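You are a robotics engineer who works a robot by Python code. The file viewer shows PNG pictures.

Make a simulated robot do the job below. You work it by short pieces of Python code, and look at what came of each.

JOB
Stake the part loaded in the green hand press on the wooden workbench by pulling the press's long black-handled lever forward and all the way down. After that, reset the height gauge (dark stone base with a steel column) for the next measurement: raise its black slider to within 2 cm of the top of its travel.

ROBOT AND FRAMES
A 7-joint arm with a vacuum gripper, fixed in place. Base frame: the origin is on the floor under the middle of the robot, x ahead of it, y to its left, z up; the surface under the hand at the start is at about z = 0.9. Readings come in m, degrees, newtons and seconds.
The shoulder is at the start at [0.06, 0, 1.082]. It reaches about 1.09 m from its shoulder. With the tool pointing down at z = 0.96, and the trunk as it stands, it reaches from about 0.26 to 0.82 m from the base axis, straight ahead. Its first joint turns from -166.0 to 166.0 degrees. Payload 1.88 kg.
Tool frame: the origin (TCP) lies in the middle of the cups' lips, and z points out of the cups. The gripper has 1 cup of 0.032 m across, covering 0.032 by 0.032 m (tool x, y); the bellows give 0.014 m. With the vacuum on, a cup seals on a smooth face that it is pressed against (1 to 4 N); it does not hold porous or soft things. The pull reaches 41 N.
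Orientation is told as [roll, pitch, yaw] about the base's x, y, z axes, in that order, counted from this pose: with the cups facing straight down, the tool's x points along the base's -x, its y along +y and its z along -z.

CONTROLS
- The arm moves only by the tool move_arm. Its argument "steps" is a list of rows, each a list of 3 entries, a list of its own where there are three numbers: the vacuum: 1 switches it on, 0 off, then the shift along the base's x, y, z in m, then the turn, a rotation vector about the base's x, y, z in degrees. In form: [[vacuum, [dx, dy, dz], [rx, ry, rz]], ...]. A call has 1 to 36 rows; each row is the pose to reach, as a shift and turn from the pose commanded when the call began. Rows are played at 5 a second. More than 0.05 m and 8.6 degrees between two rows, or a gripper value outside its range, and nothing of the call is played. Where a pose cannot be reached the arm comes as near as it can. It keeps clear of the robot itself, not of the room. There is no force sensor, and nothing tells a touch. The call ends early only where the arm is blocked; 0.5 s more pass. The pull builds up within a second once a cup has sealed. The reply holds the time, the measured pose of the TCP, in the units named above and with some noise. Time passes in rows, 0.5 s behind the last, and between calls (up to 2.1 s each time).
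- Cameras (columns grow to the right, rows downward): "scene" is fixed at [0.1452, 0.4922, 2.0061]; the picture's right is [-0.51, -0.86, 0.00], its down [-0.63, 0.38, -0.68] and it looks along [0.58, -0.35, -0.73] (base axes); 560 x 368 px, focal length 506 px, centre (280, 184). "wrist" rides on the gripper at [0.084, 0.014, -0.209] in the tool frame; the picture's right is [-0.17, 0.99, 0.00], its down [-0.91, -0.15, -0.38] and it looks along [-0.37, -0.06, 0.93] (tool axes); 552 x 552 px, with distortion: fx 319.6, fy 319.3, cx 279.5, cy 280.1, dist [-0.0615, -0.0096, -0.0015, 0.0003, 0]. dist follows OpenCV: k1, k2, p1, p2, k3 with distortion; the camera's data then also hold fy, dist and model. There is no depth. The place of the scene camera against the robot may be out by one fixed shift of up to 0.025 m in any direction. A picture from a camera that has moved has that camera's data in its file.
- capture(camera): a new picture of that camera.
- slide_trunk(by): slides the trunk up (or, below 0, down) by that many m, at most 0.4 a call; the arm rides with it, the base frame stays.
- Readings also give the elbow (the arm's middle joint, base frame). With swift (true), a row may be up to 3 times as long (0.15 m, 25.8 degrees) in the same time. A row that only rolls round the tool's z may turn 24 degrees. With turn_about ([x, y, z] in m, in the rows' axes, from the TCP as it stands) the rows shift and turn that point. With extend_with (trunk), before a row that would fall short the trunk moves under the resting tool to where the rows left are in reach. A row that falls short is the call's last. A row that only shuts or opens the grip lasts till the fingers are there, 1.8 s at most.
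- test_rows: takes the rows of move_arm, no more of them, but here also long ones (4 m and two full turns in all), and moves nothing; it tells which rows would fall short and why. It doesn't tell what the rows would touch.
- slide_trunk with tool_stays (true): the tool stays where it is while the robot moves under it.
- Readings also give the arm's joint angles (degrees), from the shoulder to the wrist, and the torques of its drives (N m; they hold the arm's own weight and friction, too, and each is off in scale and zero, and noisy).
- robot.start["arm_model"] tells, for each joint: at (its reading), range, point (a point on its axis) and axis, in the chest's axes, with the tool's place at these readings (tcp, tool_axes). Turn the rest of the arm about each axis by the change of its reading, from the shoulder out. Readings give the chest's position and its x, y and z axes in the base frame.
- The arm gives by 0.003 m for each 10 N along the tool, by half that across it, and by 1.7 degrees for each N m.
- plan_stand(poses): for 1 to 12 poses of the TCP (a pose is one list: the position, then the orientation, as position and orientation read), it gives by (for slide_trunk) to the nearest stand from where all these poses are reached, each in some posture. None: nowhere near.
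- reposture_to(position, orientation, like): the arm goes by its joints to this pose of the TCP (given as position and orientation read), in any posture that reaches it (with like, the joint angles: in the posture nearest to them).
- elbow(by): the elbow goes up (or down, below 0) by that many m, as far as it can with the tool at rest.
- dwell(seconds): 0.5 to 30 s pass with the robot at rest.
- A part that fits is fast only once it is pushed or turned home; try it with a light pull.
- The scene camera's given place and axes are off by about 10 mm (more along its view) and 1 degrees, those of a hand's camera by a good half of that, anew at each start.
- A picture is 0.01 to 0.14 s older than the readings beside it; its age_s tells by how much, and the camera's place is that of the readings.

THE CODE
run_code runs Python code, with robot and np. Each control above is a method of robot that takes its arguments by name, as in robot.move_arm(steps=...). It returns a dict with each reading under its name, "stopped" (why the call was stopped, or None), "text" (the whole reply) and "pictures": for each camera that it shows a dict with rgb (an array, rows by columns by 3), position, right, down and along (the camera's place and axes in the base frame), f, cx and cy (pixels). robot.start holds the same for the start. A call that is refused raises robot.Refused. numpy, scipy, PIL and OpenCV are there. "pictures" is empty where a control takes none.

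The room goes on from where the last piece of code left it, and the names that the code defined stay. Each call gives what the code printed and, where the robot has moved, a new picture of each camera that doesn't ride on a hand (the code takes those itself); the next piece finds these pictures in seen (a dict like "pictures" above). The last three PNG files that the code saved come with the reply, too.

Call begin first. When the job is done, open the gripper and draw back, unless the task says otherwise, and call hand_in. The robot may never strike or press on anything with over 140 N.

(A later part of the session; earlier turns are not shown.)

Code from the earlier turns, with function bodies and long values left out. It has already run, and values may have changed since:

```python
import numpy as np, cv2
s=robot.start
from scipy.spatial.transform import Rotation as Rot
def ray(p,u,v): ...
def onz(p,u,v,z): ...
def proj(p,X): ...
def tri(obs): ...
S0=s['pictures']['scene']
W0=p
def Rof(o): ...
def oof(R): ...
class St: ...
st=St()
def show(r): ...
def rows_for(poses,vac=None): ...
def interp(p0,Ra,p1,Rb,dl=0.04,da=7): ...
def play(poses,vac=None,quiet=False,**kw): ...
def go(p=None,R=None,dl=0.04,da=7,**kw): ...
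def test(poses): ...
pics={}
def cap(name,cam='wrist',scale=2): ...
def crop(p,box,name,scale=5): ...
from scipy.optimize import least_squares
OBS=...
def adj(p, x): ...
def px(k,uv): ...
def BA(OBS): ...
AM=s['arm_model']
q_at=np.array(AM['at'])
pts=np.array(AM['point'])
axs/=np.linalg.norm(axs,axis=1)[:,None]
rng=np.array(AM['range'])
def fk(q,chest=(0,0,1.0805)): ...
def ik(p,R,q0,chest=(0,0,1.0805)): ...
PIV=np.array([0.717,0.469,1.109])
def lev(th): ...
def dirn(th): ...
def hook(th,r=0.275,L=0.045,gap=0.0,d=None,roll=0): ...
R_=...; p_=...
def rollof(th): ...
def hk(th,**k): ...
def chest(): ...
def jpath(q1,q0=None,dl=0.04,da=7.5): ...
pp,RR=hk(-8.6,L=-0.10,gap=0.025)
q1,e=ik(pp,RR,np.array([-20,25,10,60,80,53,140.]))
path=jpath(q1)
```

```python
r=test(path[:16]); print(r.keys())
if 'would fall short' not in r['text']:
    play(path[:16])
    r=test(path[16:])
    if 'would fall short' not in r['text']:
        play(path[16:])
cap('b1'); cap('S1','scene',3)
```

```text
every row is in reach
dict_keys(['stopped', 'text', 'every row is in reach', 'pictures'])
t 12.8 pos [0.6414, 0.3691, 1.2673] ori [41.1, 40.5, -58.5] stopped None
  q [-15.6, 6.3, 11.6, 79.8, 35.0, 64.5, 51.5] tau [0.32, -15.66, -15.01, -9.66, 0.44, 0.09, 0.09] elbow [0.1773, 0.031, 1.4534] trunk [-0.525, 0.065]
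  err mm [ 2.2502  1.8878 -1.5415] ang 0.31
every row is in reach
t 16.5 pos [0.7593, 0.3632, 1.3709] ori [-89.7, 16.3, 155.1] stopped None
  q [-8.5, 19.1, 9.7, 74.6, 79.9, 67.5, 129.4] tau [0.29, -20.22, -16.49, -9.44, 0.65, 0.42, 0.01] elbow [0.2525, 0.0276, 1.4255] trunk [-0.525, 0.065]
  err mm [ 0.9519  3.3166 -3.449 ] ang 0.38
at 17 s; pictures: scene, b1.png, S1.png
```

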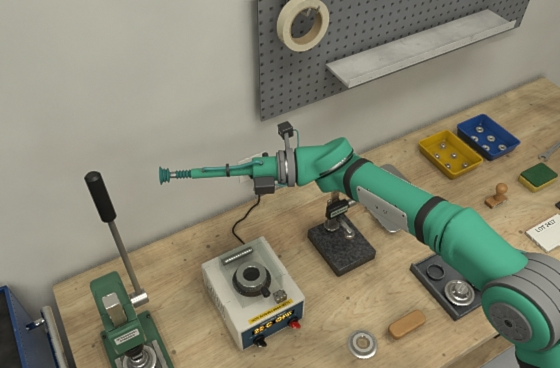

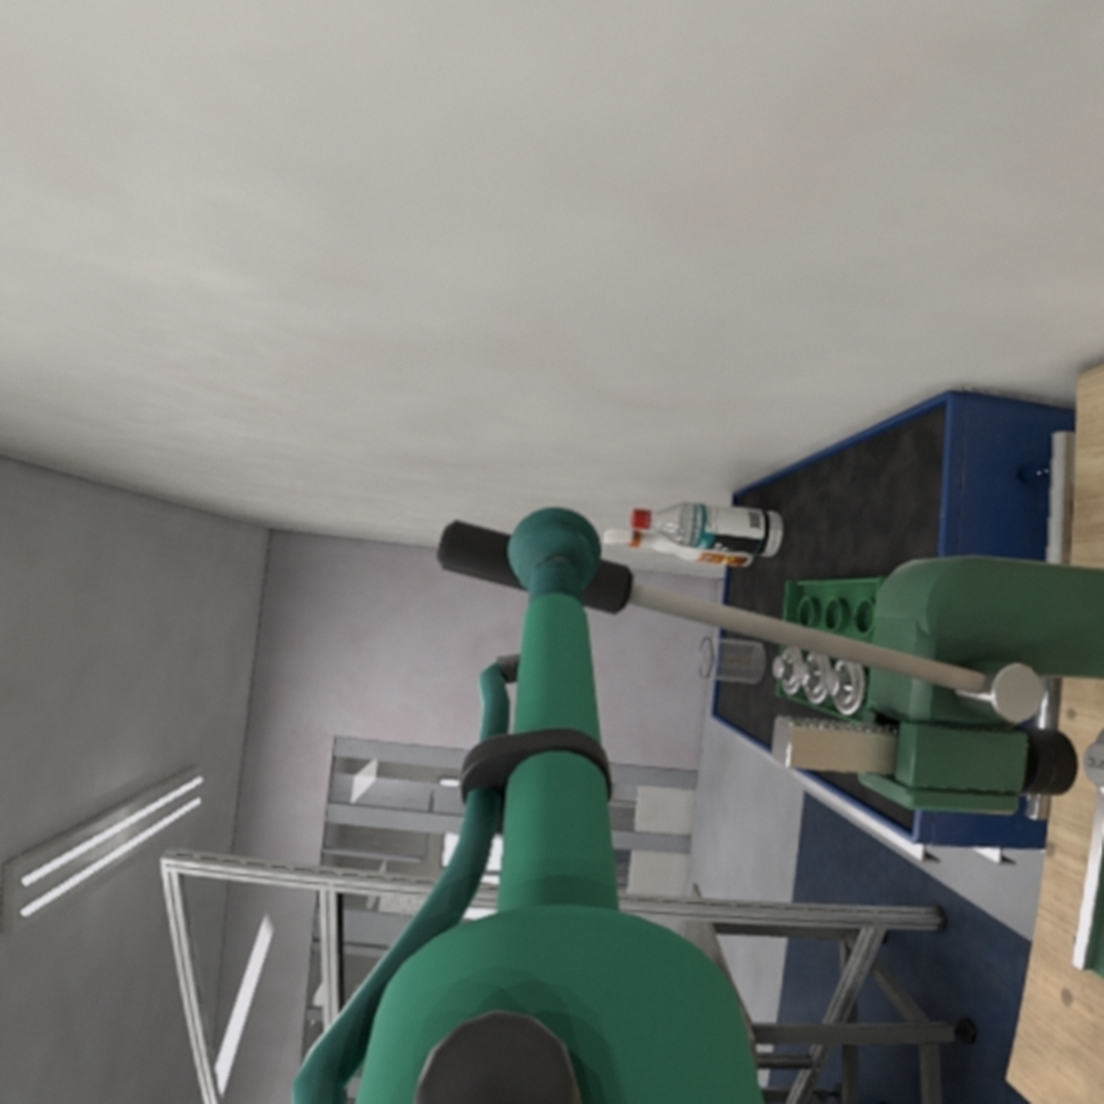

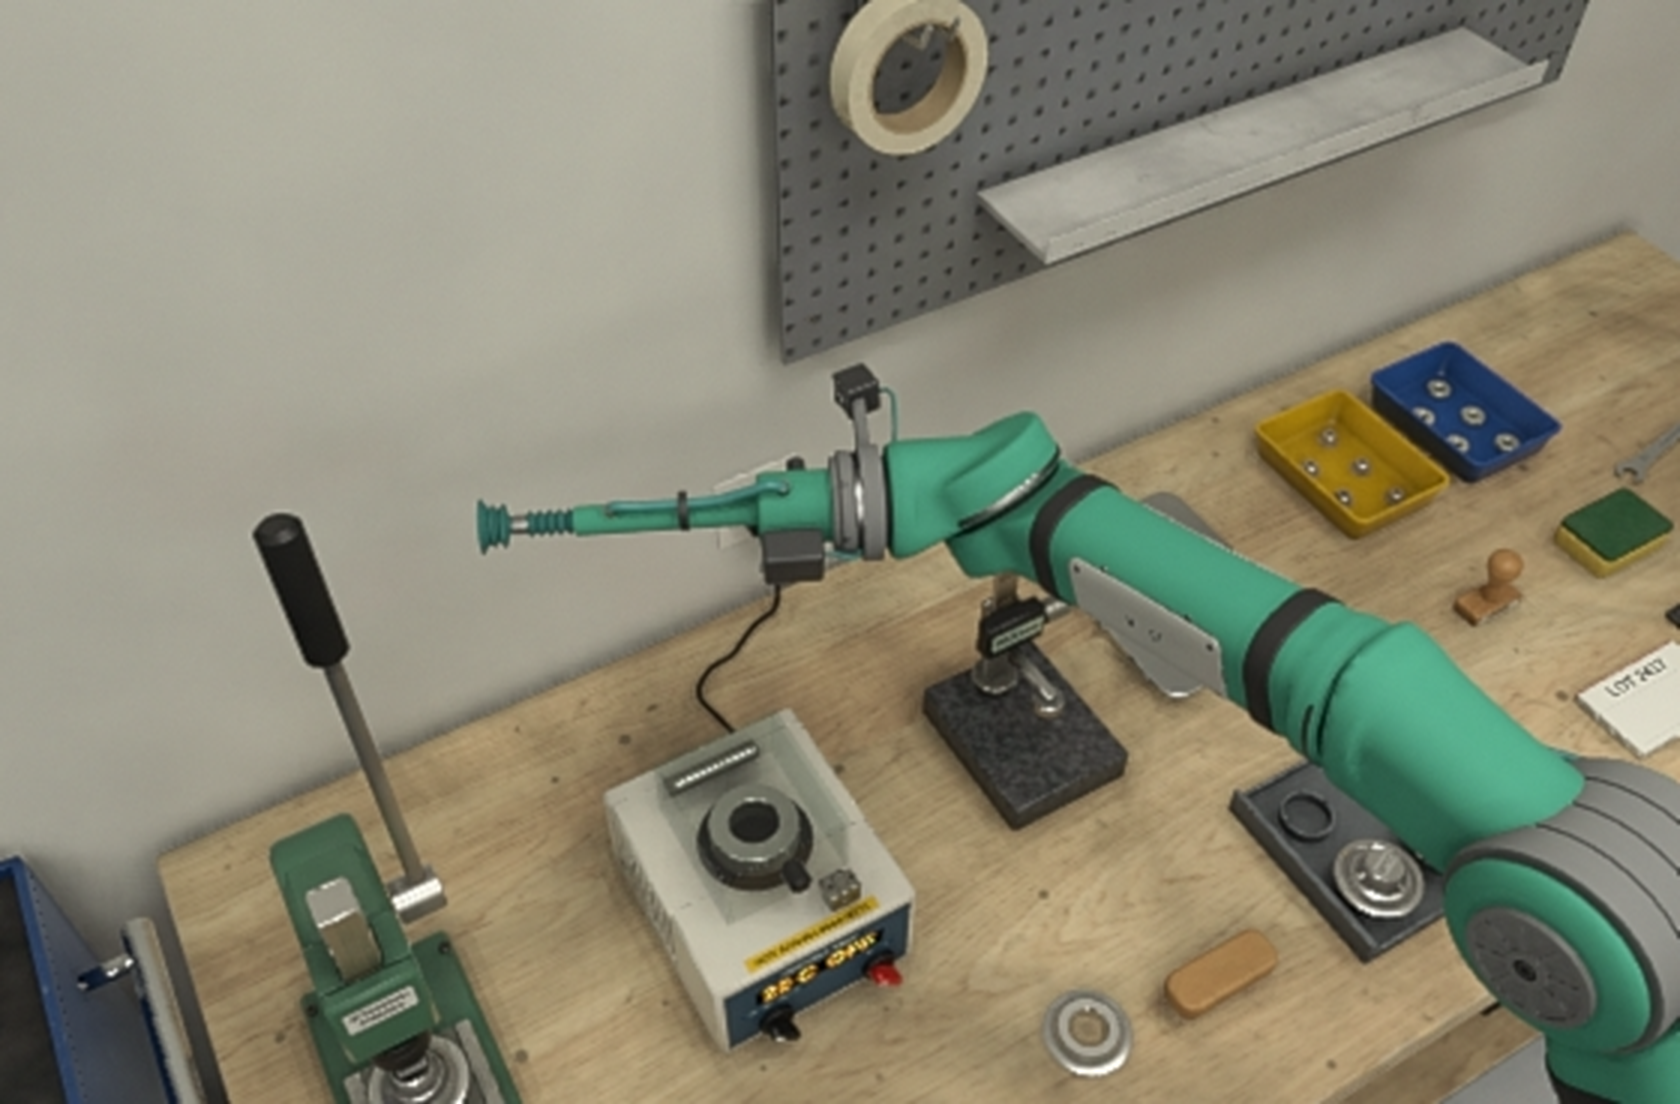

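```python
OBS['tip']['b1']=(447,545);OBS['gripbase']['b1']=(626,590);OBS['hubend']['b1']=(1018,692)
xw,xs,P=BA(OBS)
def W(p): return adj(p,xw)
def SC(p): return adj(p,xs)
pm=np.array(st.last['position']);Rm=Rof(st.last['orientation'])
for L in (0,0.02,0.04,0.06,0.08,0.1,0.12,0.16,0.2): print(L,(proj(SC(pics['S1']),pm-Rm[:,2]*L)[0]+.5)*3,(proj(W(pics['b1']),pm-Rm[:,2]*L)[0]+.5)*2)
def ony(p,u,v,y):
    o,d=ray(p,u,v);return o+d*(y-o[1])/d[1]
for uv in ((447,545),(626,590),(800,636),(985,684)): print(ony(W(pics['b1']),*px('w',uv),0.469))
print(ony(W(pics['b1']),*px('w',(1018,692)),0.459))
crop(pics['S1'],(140,110,320,220),'c1',7)
```

```text
wrist [-0.001   0.005   0.0019] [0.2703 0.8119 0.0222] scene [ 0.0148 -0.0041 -0.0122] [-0.6937 -0.5381 -0.579 ] cost 28.532245676187042
k1 [0.5766 0.368  0.8983] {'a1': 0.3, 'a2': 0.2, 'a3': 0.3, 'w0': 0.4}
k2 [0.4592 0.602  0.9002] {'a1': 0.3, 'a2': 0.2, 'a3': 0.1}
k3 [0.6809 0.4497 0.8995] {'a1': 0.4, 'a3': 0.1, 'S': 0.5, 'w0': 0.2}
k4 [0.3816 0.1461 0.8967] {'a1': 0.5, 'w0': 0.6}
k5 [0.3663 0.4122 0.8988] {'a1': 0.1, 'w0': 0.1}
k6 [0.4135 0.3734 0.8984] {'a1': 0.2, 'w0': 0.2, 'a2': 0.0}
k7 [0.4485 0.2194 0.8967] {'a1': 0.3, 'w0': 0.4, 'a2': 0.2}
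k8 [0.5978 0.0222 0.8949] {'a1': 0.1, 'w0': 0.1, 'S': 0.1}
k9 [0.7888 0.1071 0.8973] {'a1': 0.2, 'a3': 0.4, 'w0': 0.4}
k10 [ 0.368  -0.0856  0.8924] {'a1': 0.7, 'w0': 0.3, 'S': 0.3}
plug [0.9871 0.0711 1.0256] {'a2': 0.5, 'a3': 0.1, 'w0': 0.2, 'S': 0.3}
bearing [0.4807 0.0626 0.8964] {'S': 0.7, 'w0': 0.1, 'a1': 0.4}
eraser [ 0.4614 -0.0483  0.922 ] {'S': 0.9, 'w0': 1.3, 'a1': 0.5}
ring [ 0.5431 -0.2125  0.9039] {'S': 0.4, 'w0': 0.2, 'a1': 0.4}
ring2 [ 0.5428 -0.2918  0.9027] {'S': 0.5, 'w0': 0.8, 'a1': 0.5}
scalebtn [ 0.7198 -0.3271  0.9075] {'S': 0.6, 'w0': 0.3, 'a1': 0.2}
tip [0.7662 0.4674 1.4203] {'S': 0.2, 'a1': 1.6, 'a3': 0.4, 'b1': 0.2}
gripbase [0.7529 0.4696 1.3276] {'S': 1.3, 'a1': 0.4, 'a3': 2.6, 'b1': 1.4}
hubend [0.7195 0.4593 1.1063] {'a2': 1.9, 'a3': 1.1, 'a1': 0.3, 'S': 0.4, 'b1': 0.3}
ramtop [0.6711 0.5195 1.2116] {'S': 0.8, 'a1': 1.2, 'a2': 1.2, 'a3': 0.7}
label [0.6445 0.5215 1.1199] {'S': 0.2, 'a1': 0.4, 'a2': 0.6, 'a3': 1.0}
knob [0.6    0.5218 0.9382] {'a1': 0.2, 'a2': 0.3, 'a3': 0.1}
boltFR [0.5222 0.47   0.9263] {'a1': 0.4, 'a2': 0.4, 'a3': 0.3}
boltBR [0.7831 0.4703 0.9232] {'a1': 0.6, 'a3': 0.1, 'S': 0.3}
boltFL [0.52   0.5751 0.9297] {'a1': 0.4, 'a2': 0.2, 'a3': 0.5}
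railFR [0.5081 0.4803 0.9314] {'a1': 0.4, 'a2': 0.1, 'a3': 0.2}
railFL [0.508  0.5653 0.9327] {'a1': 0.3, 'a2': 0.3, 'a3': 0.1}
corner [0.9858 0.649  0.9066] {'a2': 0.4, 'S': 0.3}
pegc [0.9793 0.05   1.1976] {'a2': 0.2, 'a3': 0.3, 'S': 1.1}
gtop [ 0.7821 -0.0495  1.1577] {'S': 0.1, 'a1': 0.0}
0 [483.1006 528.7429] [554.9864 557.9107]
0.02 [517.6856 526.4751] [555.3273 580.6522]
0.04 [552.1871 524.2127] [555.7371 607.8804]
0.06 [586.6055 521.9558] [556.2388 641.0431]
0.08 [620.9409 519.7043] [556.8664 682.2687]
0.1 [655.1938 517.4583] [557.6727 734.8021]
0.12 [689.3644 515.2176] [558.7433 803.7899]
0.16 [757.46   510.7524] [ 562.378  1030.4471]
0.2 [825.2299 506.3086] [ 569.2091 1345.3417]
[0.7663 0.469  1.4207]
[0.7532 0.469  1.3263]
[0.7386 0.469  1.2303]
[0.7219 0.469  1.1192]
[0.7198 0.459  1.1065]
at 17 s; pictures: c1.png
```

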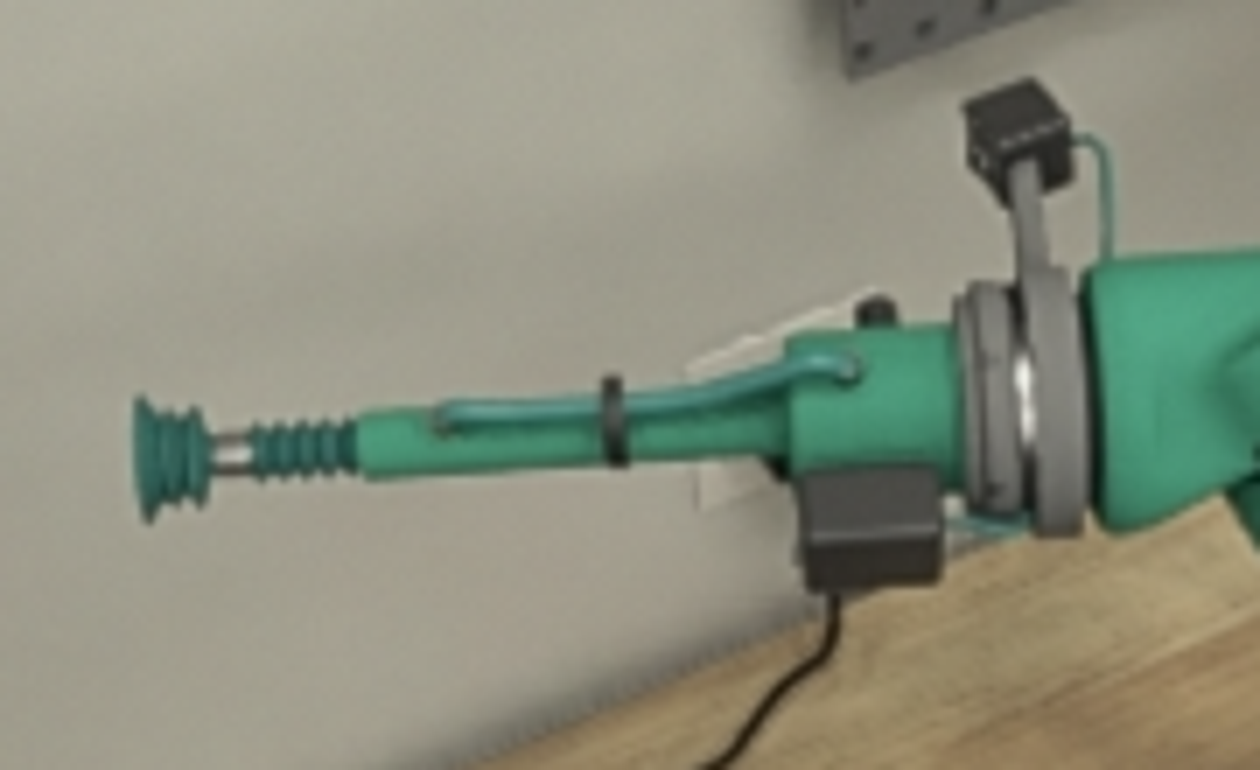

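```python
PIV=np.array([0.7195,0.469,1.107]);TH0=-8.4
LL=0.085
p1,R1=hk(TH0,L=LL,gap=0.015)
path=interp(st.p,st.R,*hk(TH0,L=-0.03,gap=0.022),dl=0.02)
path+=interp(*path[-1],p1,R1,dl=0.015)
r=test(path+[hk(t,L=LL) for t in np.arange(TH0,112,7)])
if 'every row' in r['text']:
    play(path)
    cap('b2'); crop(cap('S2','scene',3),(20,130,260,368),'c1',4)
```

```text
every row is in reach
t 20.1 pos [0.8307, 0.5305, 1.3734] ori [-89.9, 16.5, 155.1] stopped None
  q [-21.5, 44.5, -0.3, 46.0, 76.5, 50.7, 150.2] tau [0.48, -26.15, -18.57, -9.97, 0.39, 0.21, 0.08] elbow [0.3447, 0.1132, 1.3403] trunk [-0.525, 0.065]
  err mm [ 1.6339 -0.0711 -0.6676] ang 0.17
at 20 s; pictures: scene, b2.png, S2.png, c1.png
```

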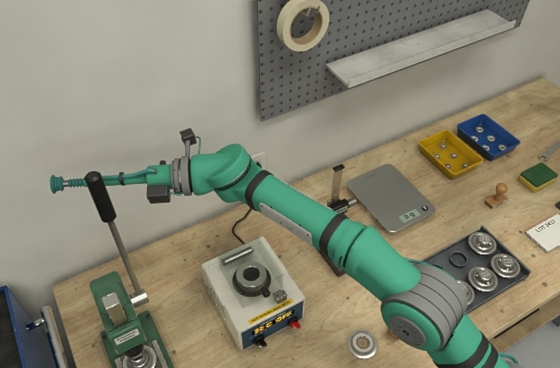

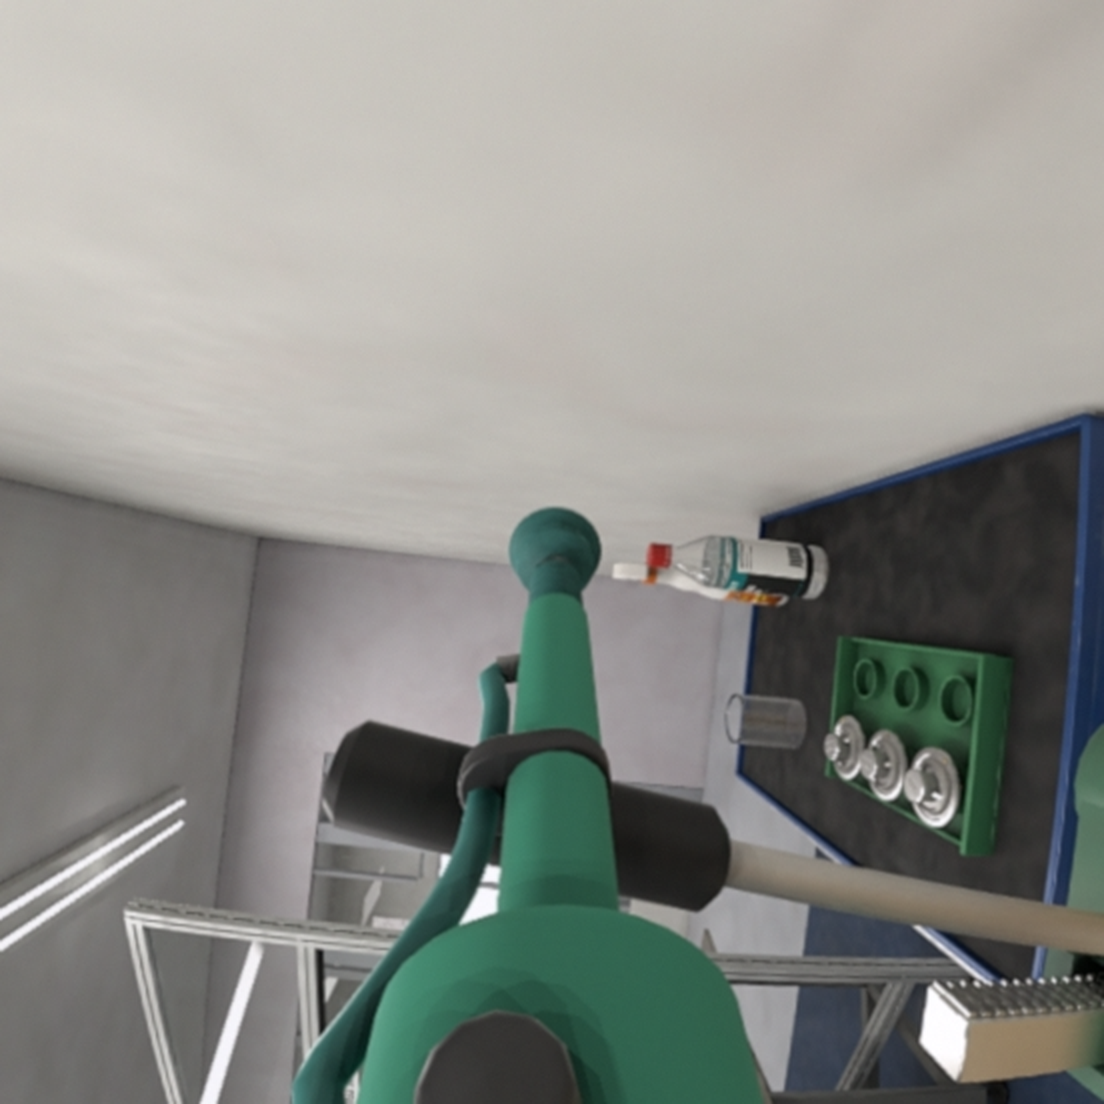

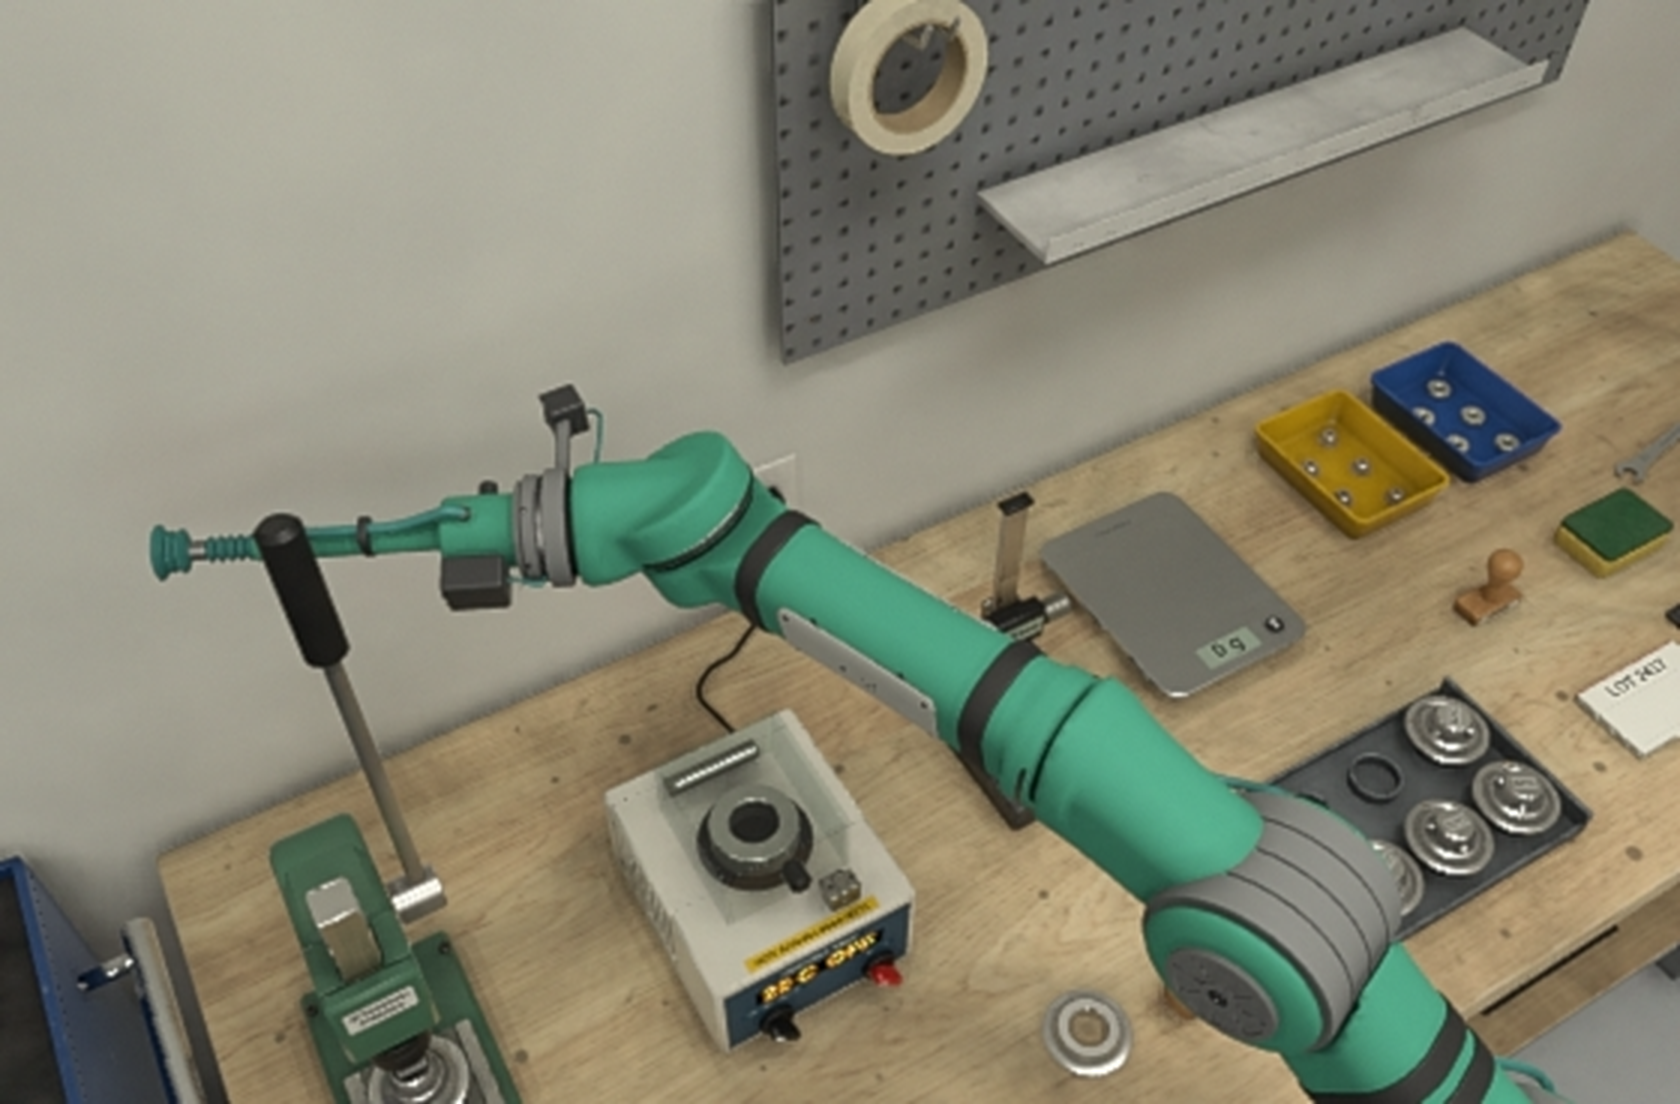

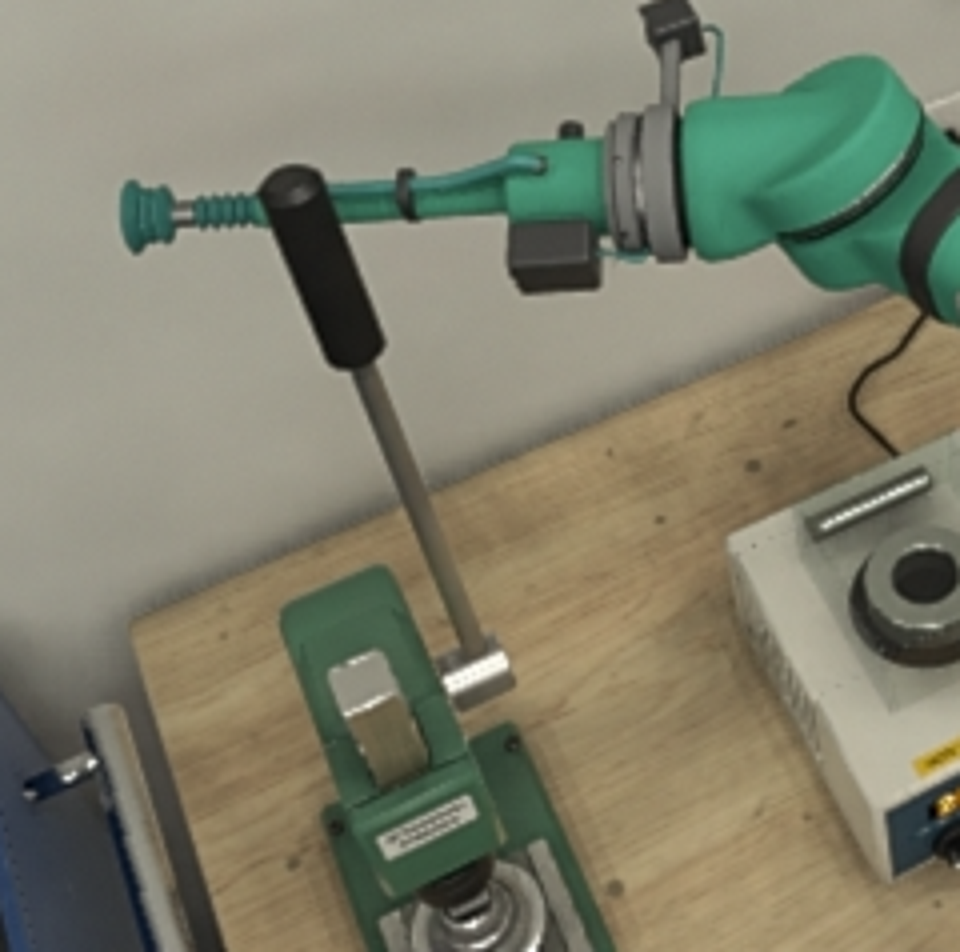

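```python
def T(**o): return tri([((SC if k.startswith('S') else W)(pics[k]),*px(k,uv)) for k,uv in o.items()])
print('part top',T(a1=(839,466),a2=(502,378),a3=(786,374)))
print('disc',T(a1=(825,453),a2=(499,355),a3=(775,352)))
print('punch',T(a1=(855,490),a2=(503,410),a3=(806,418)))
path=interp(st.p,st.R,*hk(TH0,L=LL),dl=0.005)+[hk(t,L=LL) for t in np.linspace(TH0,15,13)[1:]]
play(path)
cap('b3'); crop(cap('S3','scene',3),(0,130,240,368),'c1',4)
```

```text
part top (array([0.6702, 0.5232, 0.9824]), array([0.0025, 0.0008, 0.0019]))
disc (array([0.6699, 0.5218, 0.9526]), array([0.0018, 0.0017, 0.0002]))
punch (array([0.6694, 0.5221, 1.0301]), array([0.0016, 0.0035, 0.0021]))
t 23.7 pos [0.7013, 0.5415, 1.3759] ori [-90.1, 26.3, 158.3] stopped None
  q [-25.9, 20.1, 10.7, 71.0, 89.3, 51.0, 123.0] tau [-0.76, -19.47, -16.77, -9.63, 0.23, 0.58, 0.03] elbow [0.2423, 0.0897, 1.4199] trunk [-0.525, 0.065]
  err mm [ 1.0428  1.7555 -2.159 ] ang 0.29
at 24 s; pictures: scene, b3.png, S3.png, c1.png
```

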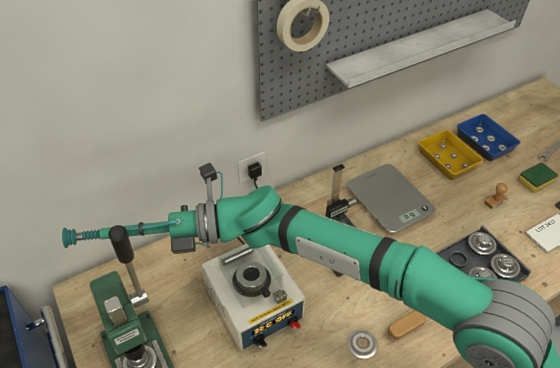

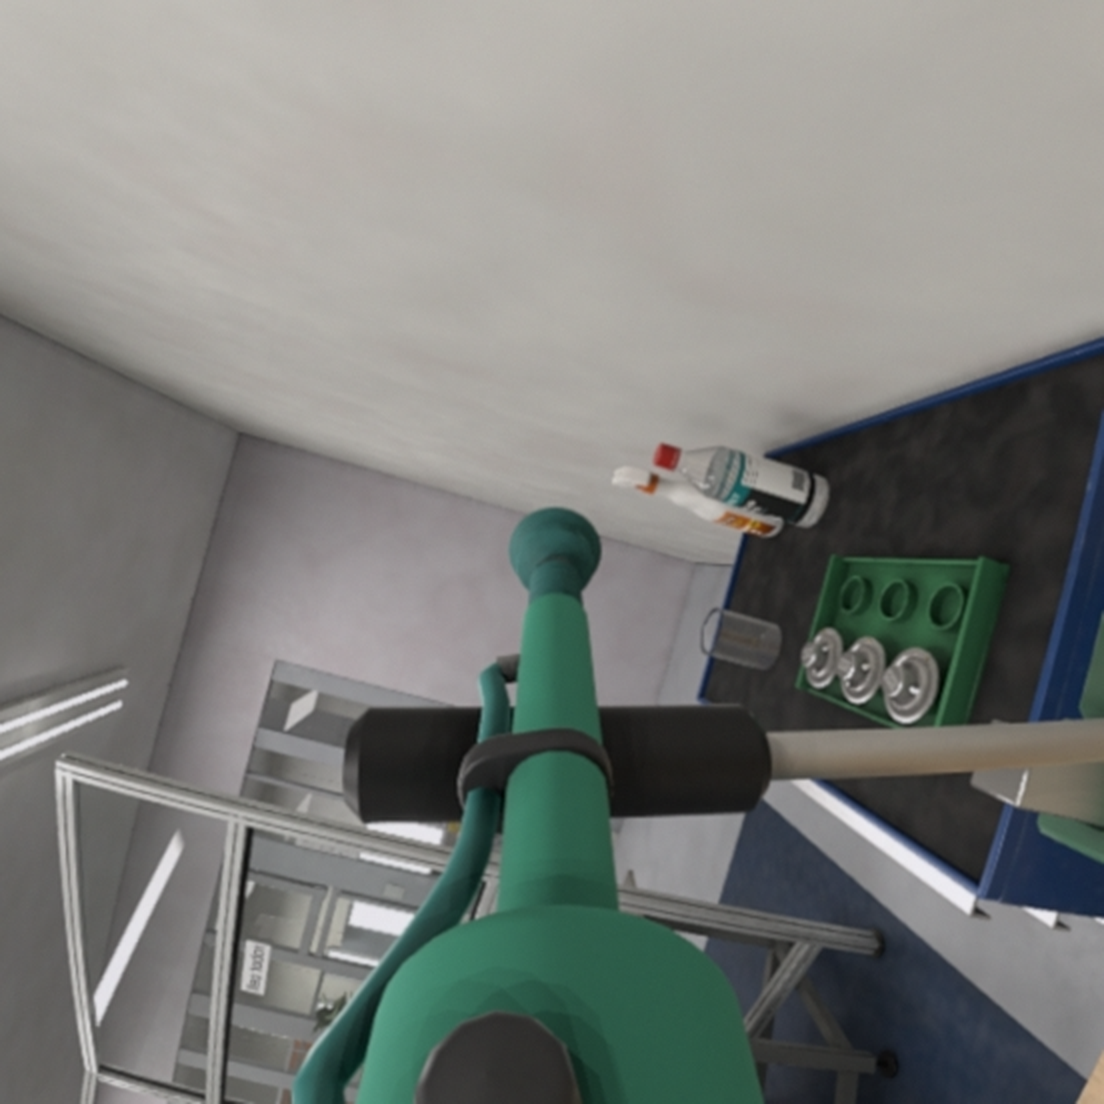

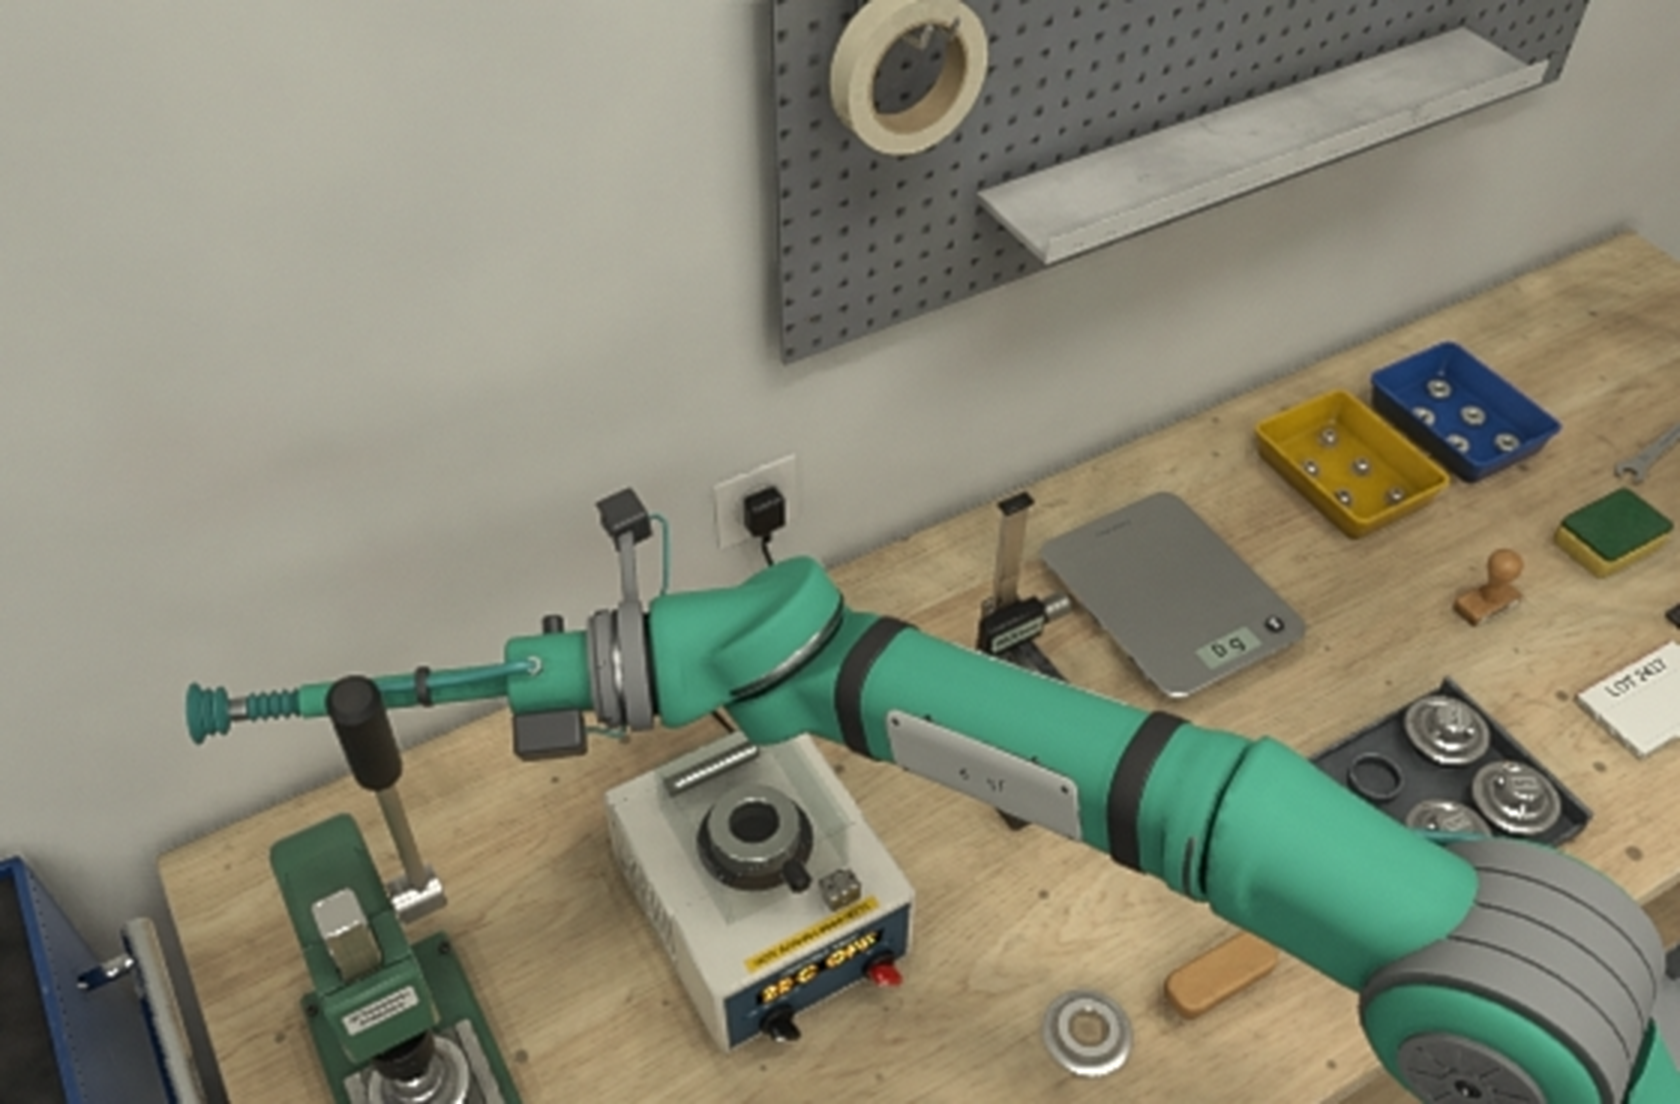

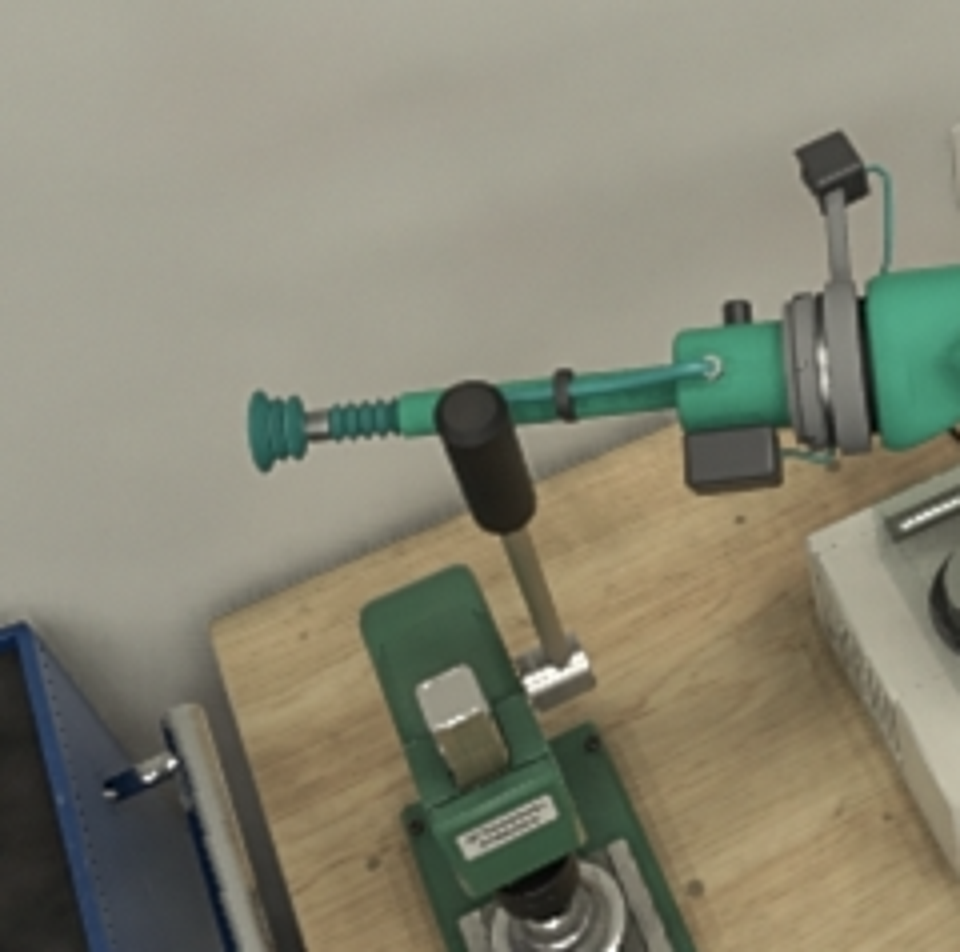

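```python
TH=15
def arc(th,step=2.0,**k):
    global TH
    n=max(1,int(np.ceil(abs(th-TH)/step)))
    r=play([hk(t,L=LL) for t in np.linspace(TH,th,n+1)[1:]],**k);TH=th;return r
arc(35);arc(55)
cap('b4'); crop(cap('S4','scene',3),(0,180,280,368),'c1',4)
import os; os.remove('S4.png')
```

```text
t 26.2 pos [0.6097, 0.5461, 1.3386] ori [-84.5, 36.6, 164.4] stopped None
  q [-29.7, 7.4, 16.2, 84.5, 90.7, 49.6, 108.2] tau [-0.19, -15.64, -15.39, -9.08, 0.14, 0.48, 0.04] elbow [0.1813, 0.0699, 1.4435] trunk [-0.525, 0.065]
  err mm [2.1794 2.271  0.1339] ang 0.39
t 28.5 pos [0.5303, 0.5489, 1.2673] ori [-72.0, 54.8, 178.8] stopped None
  q [-33.9, -1.5, 23.0, 94.5, 92.7, 47.5, 83.3] tau [-0.13, -12.41, -13.7, -7.71, -0.06, 0.2, 0.07] elbow [0.1456, 0.0592, 1.4531] trunk [-0.525, 0.065]
  err mm [ 0.3233 -0.3508 -1.1029] ang 0.39
at 29 s; pictures: scene, b4.png, c1.png
```

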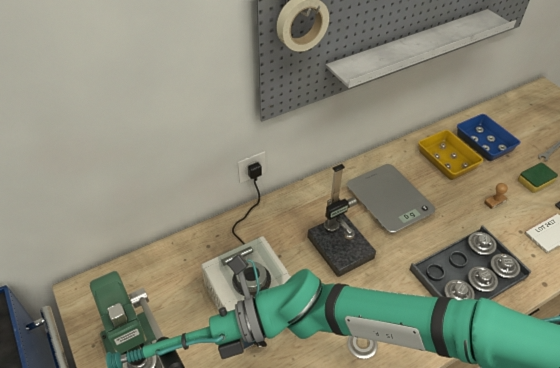

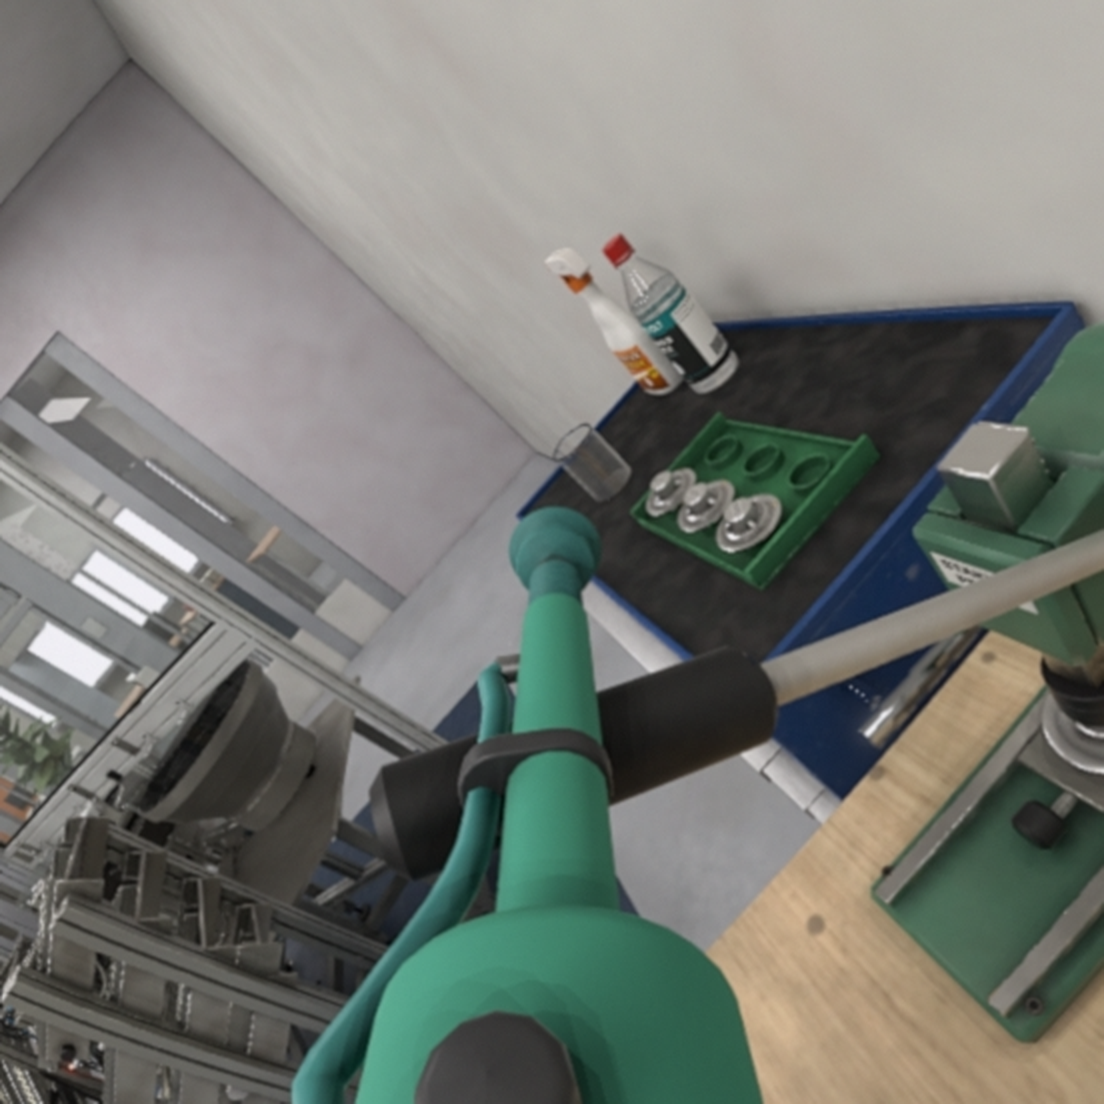

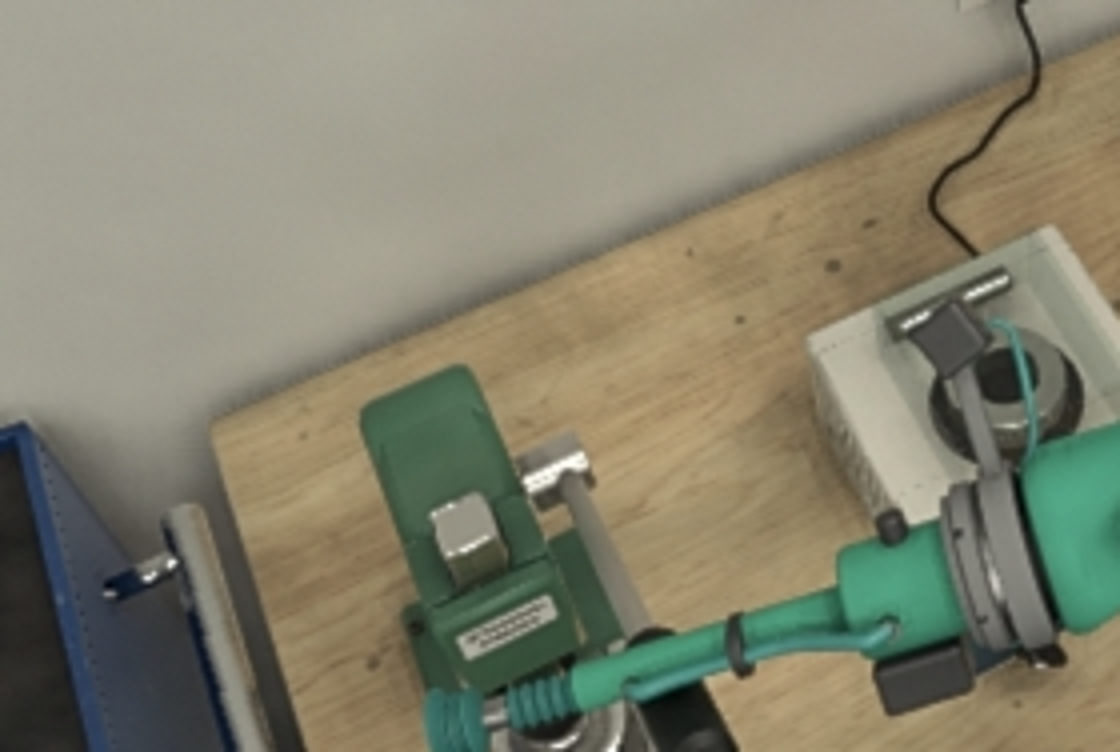

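```python
def meas_th(r=None):
    r=st.last if r is None else r
    pm=np.array(r['position']);d=Rof(r['orientation'])[:,2]
    def f(th):
        u,t=lev(th);n=np.cross(u,d);n/=np.linalg.norm(n)
        if n@t<0:n=-n
        return (PIV-pm)@n-0.0225
    from scipy.optimize import brentq
    return brentq(f,TH-30,TH+30)
def stepinfo(r):
    print(TH,'meas',round(meas_th(r),2),'err',((np.array(r['position'])-st.p)*1000).round(1),'tau',r['joint torques'],r['stopped'])
for th in range(58,101,3):
    r=arc(th,step=1.0,quiet=True);stepinfo(r)
    if r['joint torques'][4]<-1.2 or r['stopped']: break
cap('b5')
```

```text
58 meas 57.65 err [0.1 1.6 1.3] tau [-0.86, -13.61, -14.09, -8.21, 0.04, 0.69, 0.01] None
61 meas 60.94 err [-0.9  2.   0.2] tau [1.13, -12.11, -13.7, -8.32, 0.12, 0.23, 0.01] None
64 meas 64.22 err [-0.8  0.9 -1.3] tau [0.3, -11.65, -13.53, -8.04, -0.08, 0.55, 0.03] None
67 meas 67.0 err [-0.2  1.5 -0.7] tau [0.62, -11.43, -13.24, -8.03, 0.11, 0.34, 0.01] None
70 meas 69.9 err [0.1 0.9 0.1] tau [0.12, -11.25, -13.38, -7.7, -0.03, 0.14, 0.08] None
73 meas 72.85 err [-0.1  1.  -0.1] tau [-0.21, -11.8, -13.37, -7.14, 0.07, 0.27, 0.03] None
76 meas 75.81 err [ 1.   1.2 -0.4] tau [0.1, -11.93, -13.46, -7.2, -0.07, 0.53, 0.04] None
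79 meas 78.79 err [-0.1  0.6  0. ] tau [0.07, -12.02, -13.42, -7.26, 0.04, 0.23, 0.02] None
82 meas 80.61 err [2.  1.7 4.7] tau [-0.61, -7.07, -9.26, -3.6, -0.71, -0.59, 0.02] None
85 meas 81.72 err [ 2.7 -1.3 12.7] tau [-1.6, -0.22, -1.77, 2.09, -1.97, -1.93, 0.1] None
at 38 s; pictures: scene, b5.png
```

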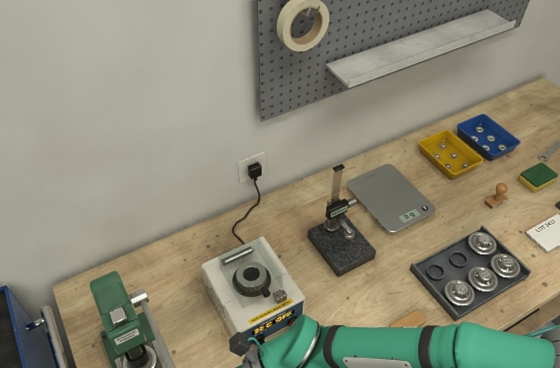

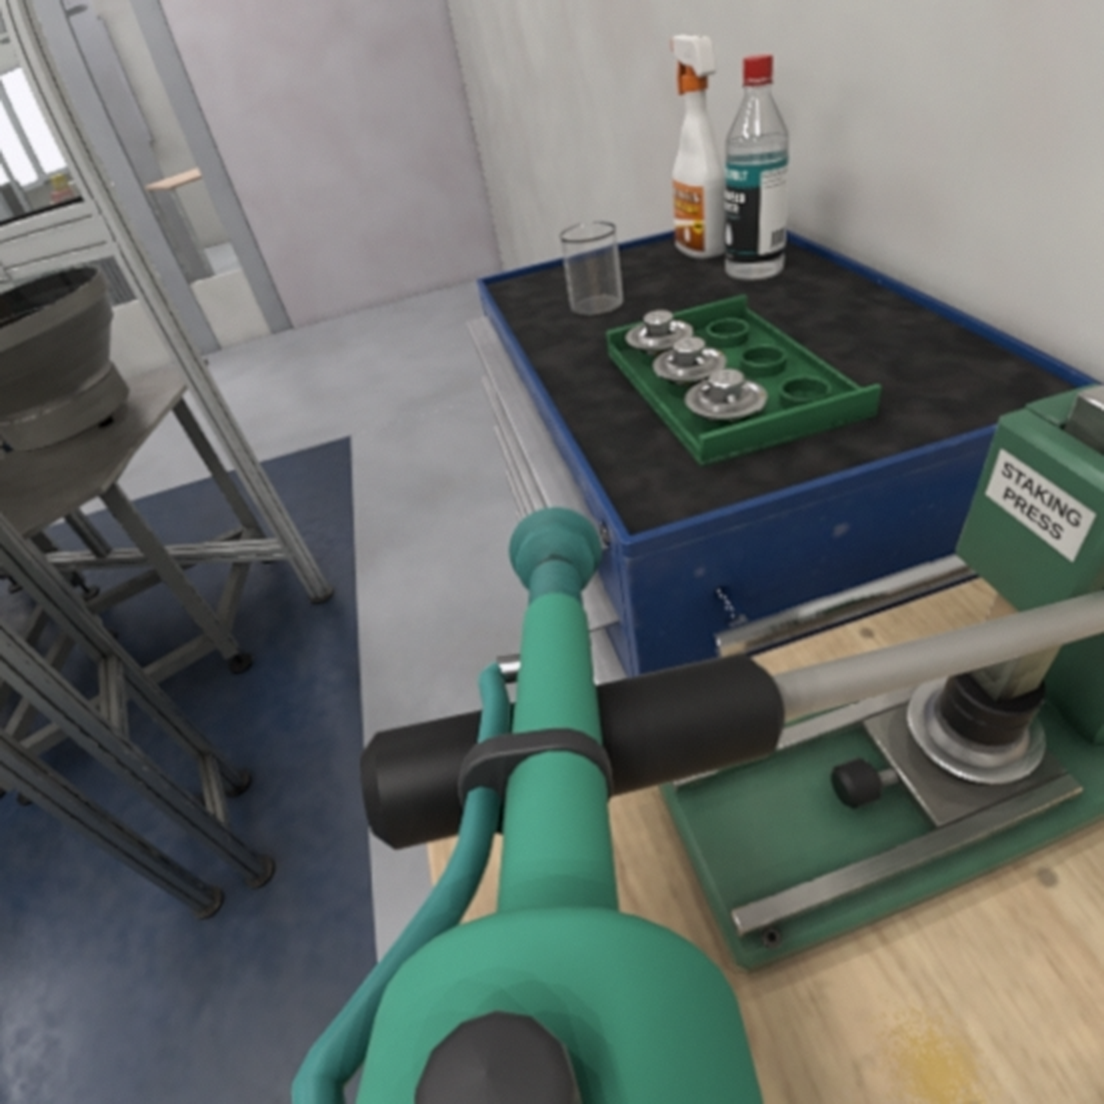

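```python
tau0=np.array([0.05,-11.9,-13.43,-7.2,0.0,0.35,0.03])
def force(r,tau0,L):
    q=np.array(r['joint angles']);p_,R_,J=fk(q,np.array(r['chest position']))
    c=p_-R_[:,2]*L
    Jv=np.array([np.cross(a,c-o) for o,a in J])
    w=np.array([1,1,1,1,2,2,2.])
    F=np.linalg.lstsq(Jv*w[:,None],(np.array(r['joint torques'])-tau0)*w,rcond=None)[0]
    return F
print(force(st.last,tau0,LL))
for th in (86,87,88):
    r=arc(th,step=0.5,quiet=True);stepinfo(r);F=force(r,tau0,LL);print('   F',F.round(1),np.linalg.norm(F).round(1))
    if r['stopped'] or np.linalg.norm(F)>36: break
cap('b6')
```

```text
[ -0.6036   3.0594 -19.3505]
86 meas 82.03 err [ 3.9 -0.8 15.5] tau [-2.27, 3.12, 1.6, 4.57, -2.55, -2.34, 0.06] None
   F [ -1.    4.4 -24.8] 25.2
87 meas 82.29 err [ 4.6 -2.9 18.8] tau [-2.14, 5.75, 4.51, 6.64, -2.96, -2.81, 0.05] None
   F [ -0.8   4.4 -29.3] 29.6
!! time: 40.5
position: [0.4646, 0.5521, 1.1318]
orientation: [11.3, 66.8, -89.4]
joint angles: [-38.5, -4.2, 32.1, 97.8, 88.3, 42.8, 44.6]
joint torques: [-3.76, 8.27, 7.72, 9.13, -3.4, -2.98, 0.05]
elbow: [0.1478, 0.071, 1.4408]
joints allow a turn about the tool's z of: [140.0, -240.0]
trunk travel left (down, up): [-0.525, 0.065]
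chest position: [-0.0018, -0.0024, 1.0863]
chest axes: [[1.0, -0.0001, 0.001], [0.0001, 1.0, 0.0012], [-0.001, -0.0012, 1.0]]
88 meas 82.48 err [0. 0. 0.] tau [-3.76, 8.27, 7.72, 9.13, -3.4, -2.98, 0.05] None
   F [ -2.8   5.7 -33.9] 34.5
at 41 s; pictures: scene, b6.png
```

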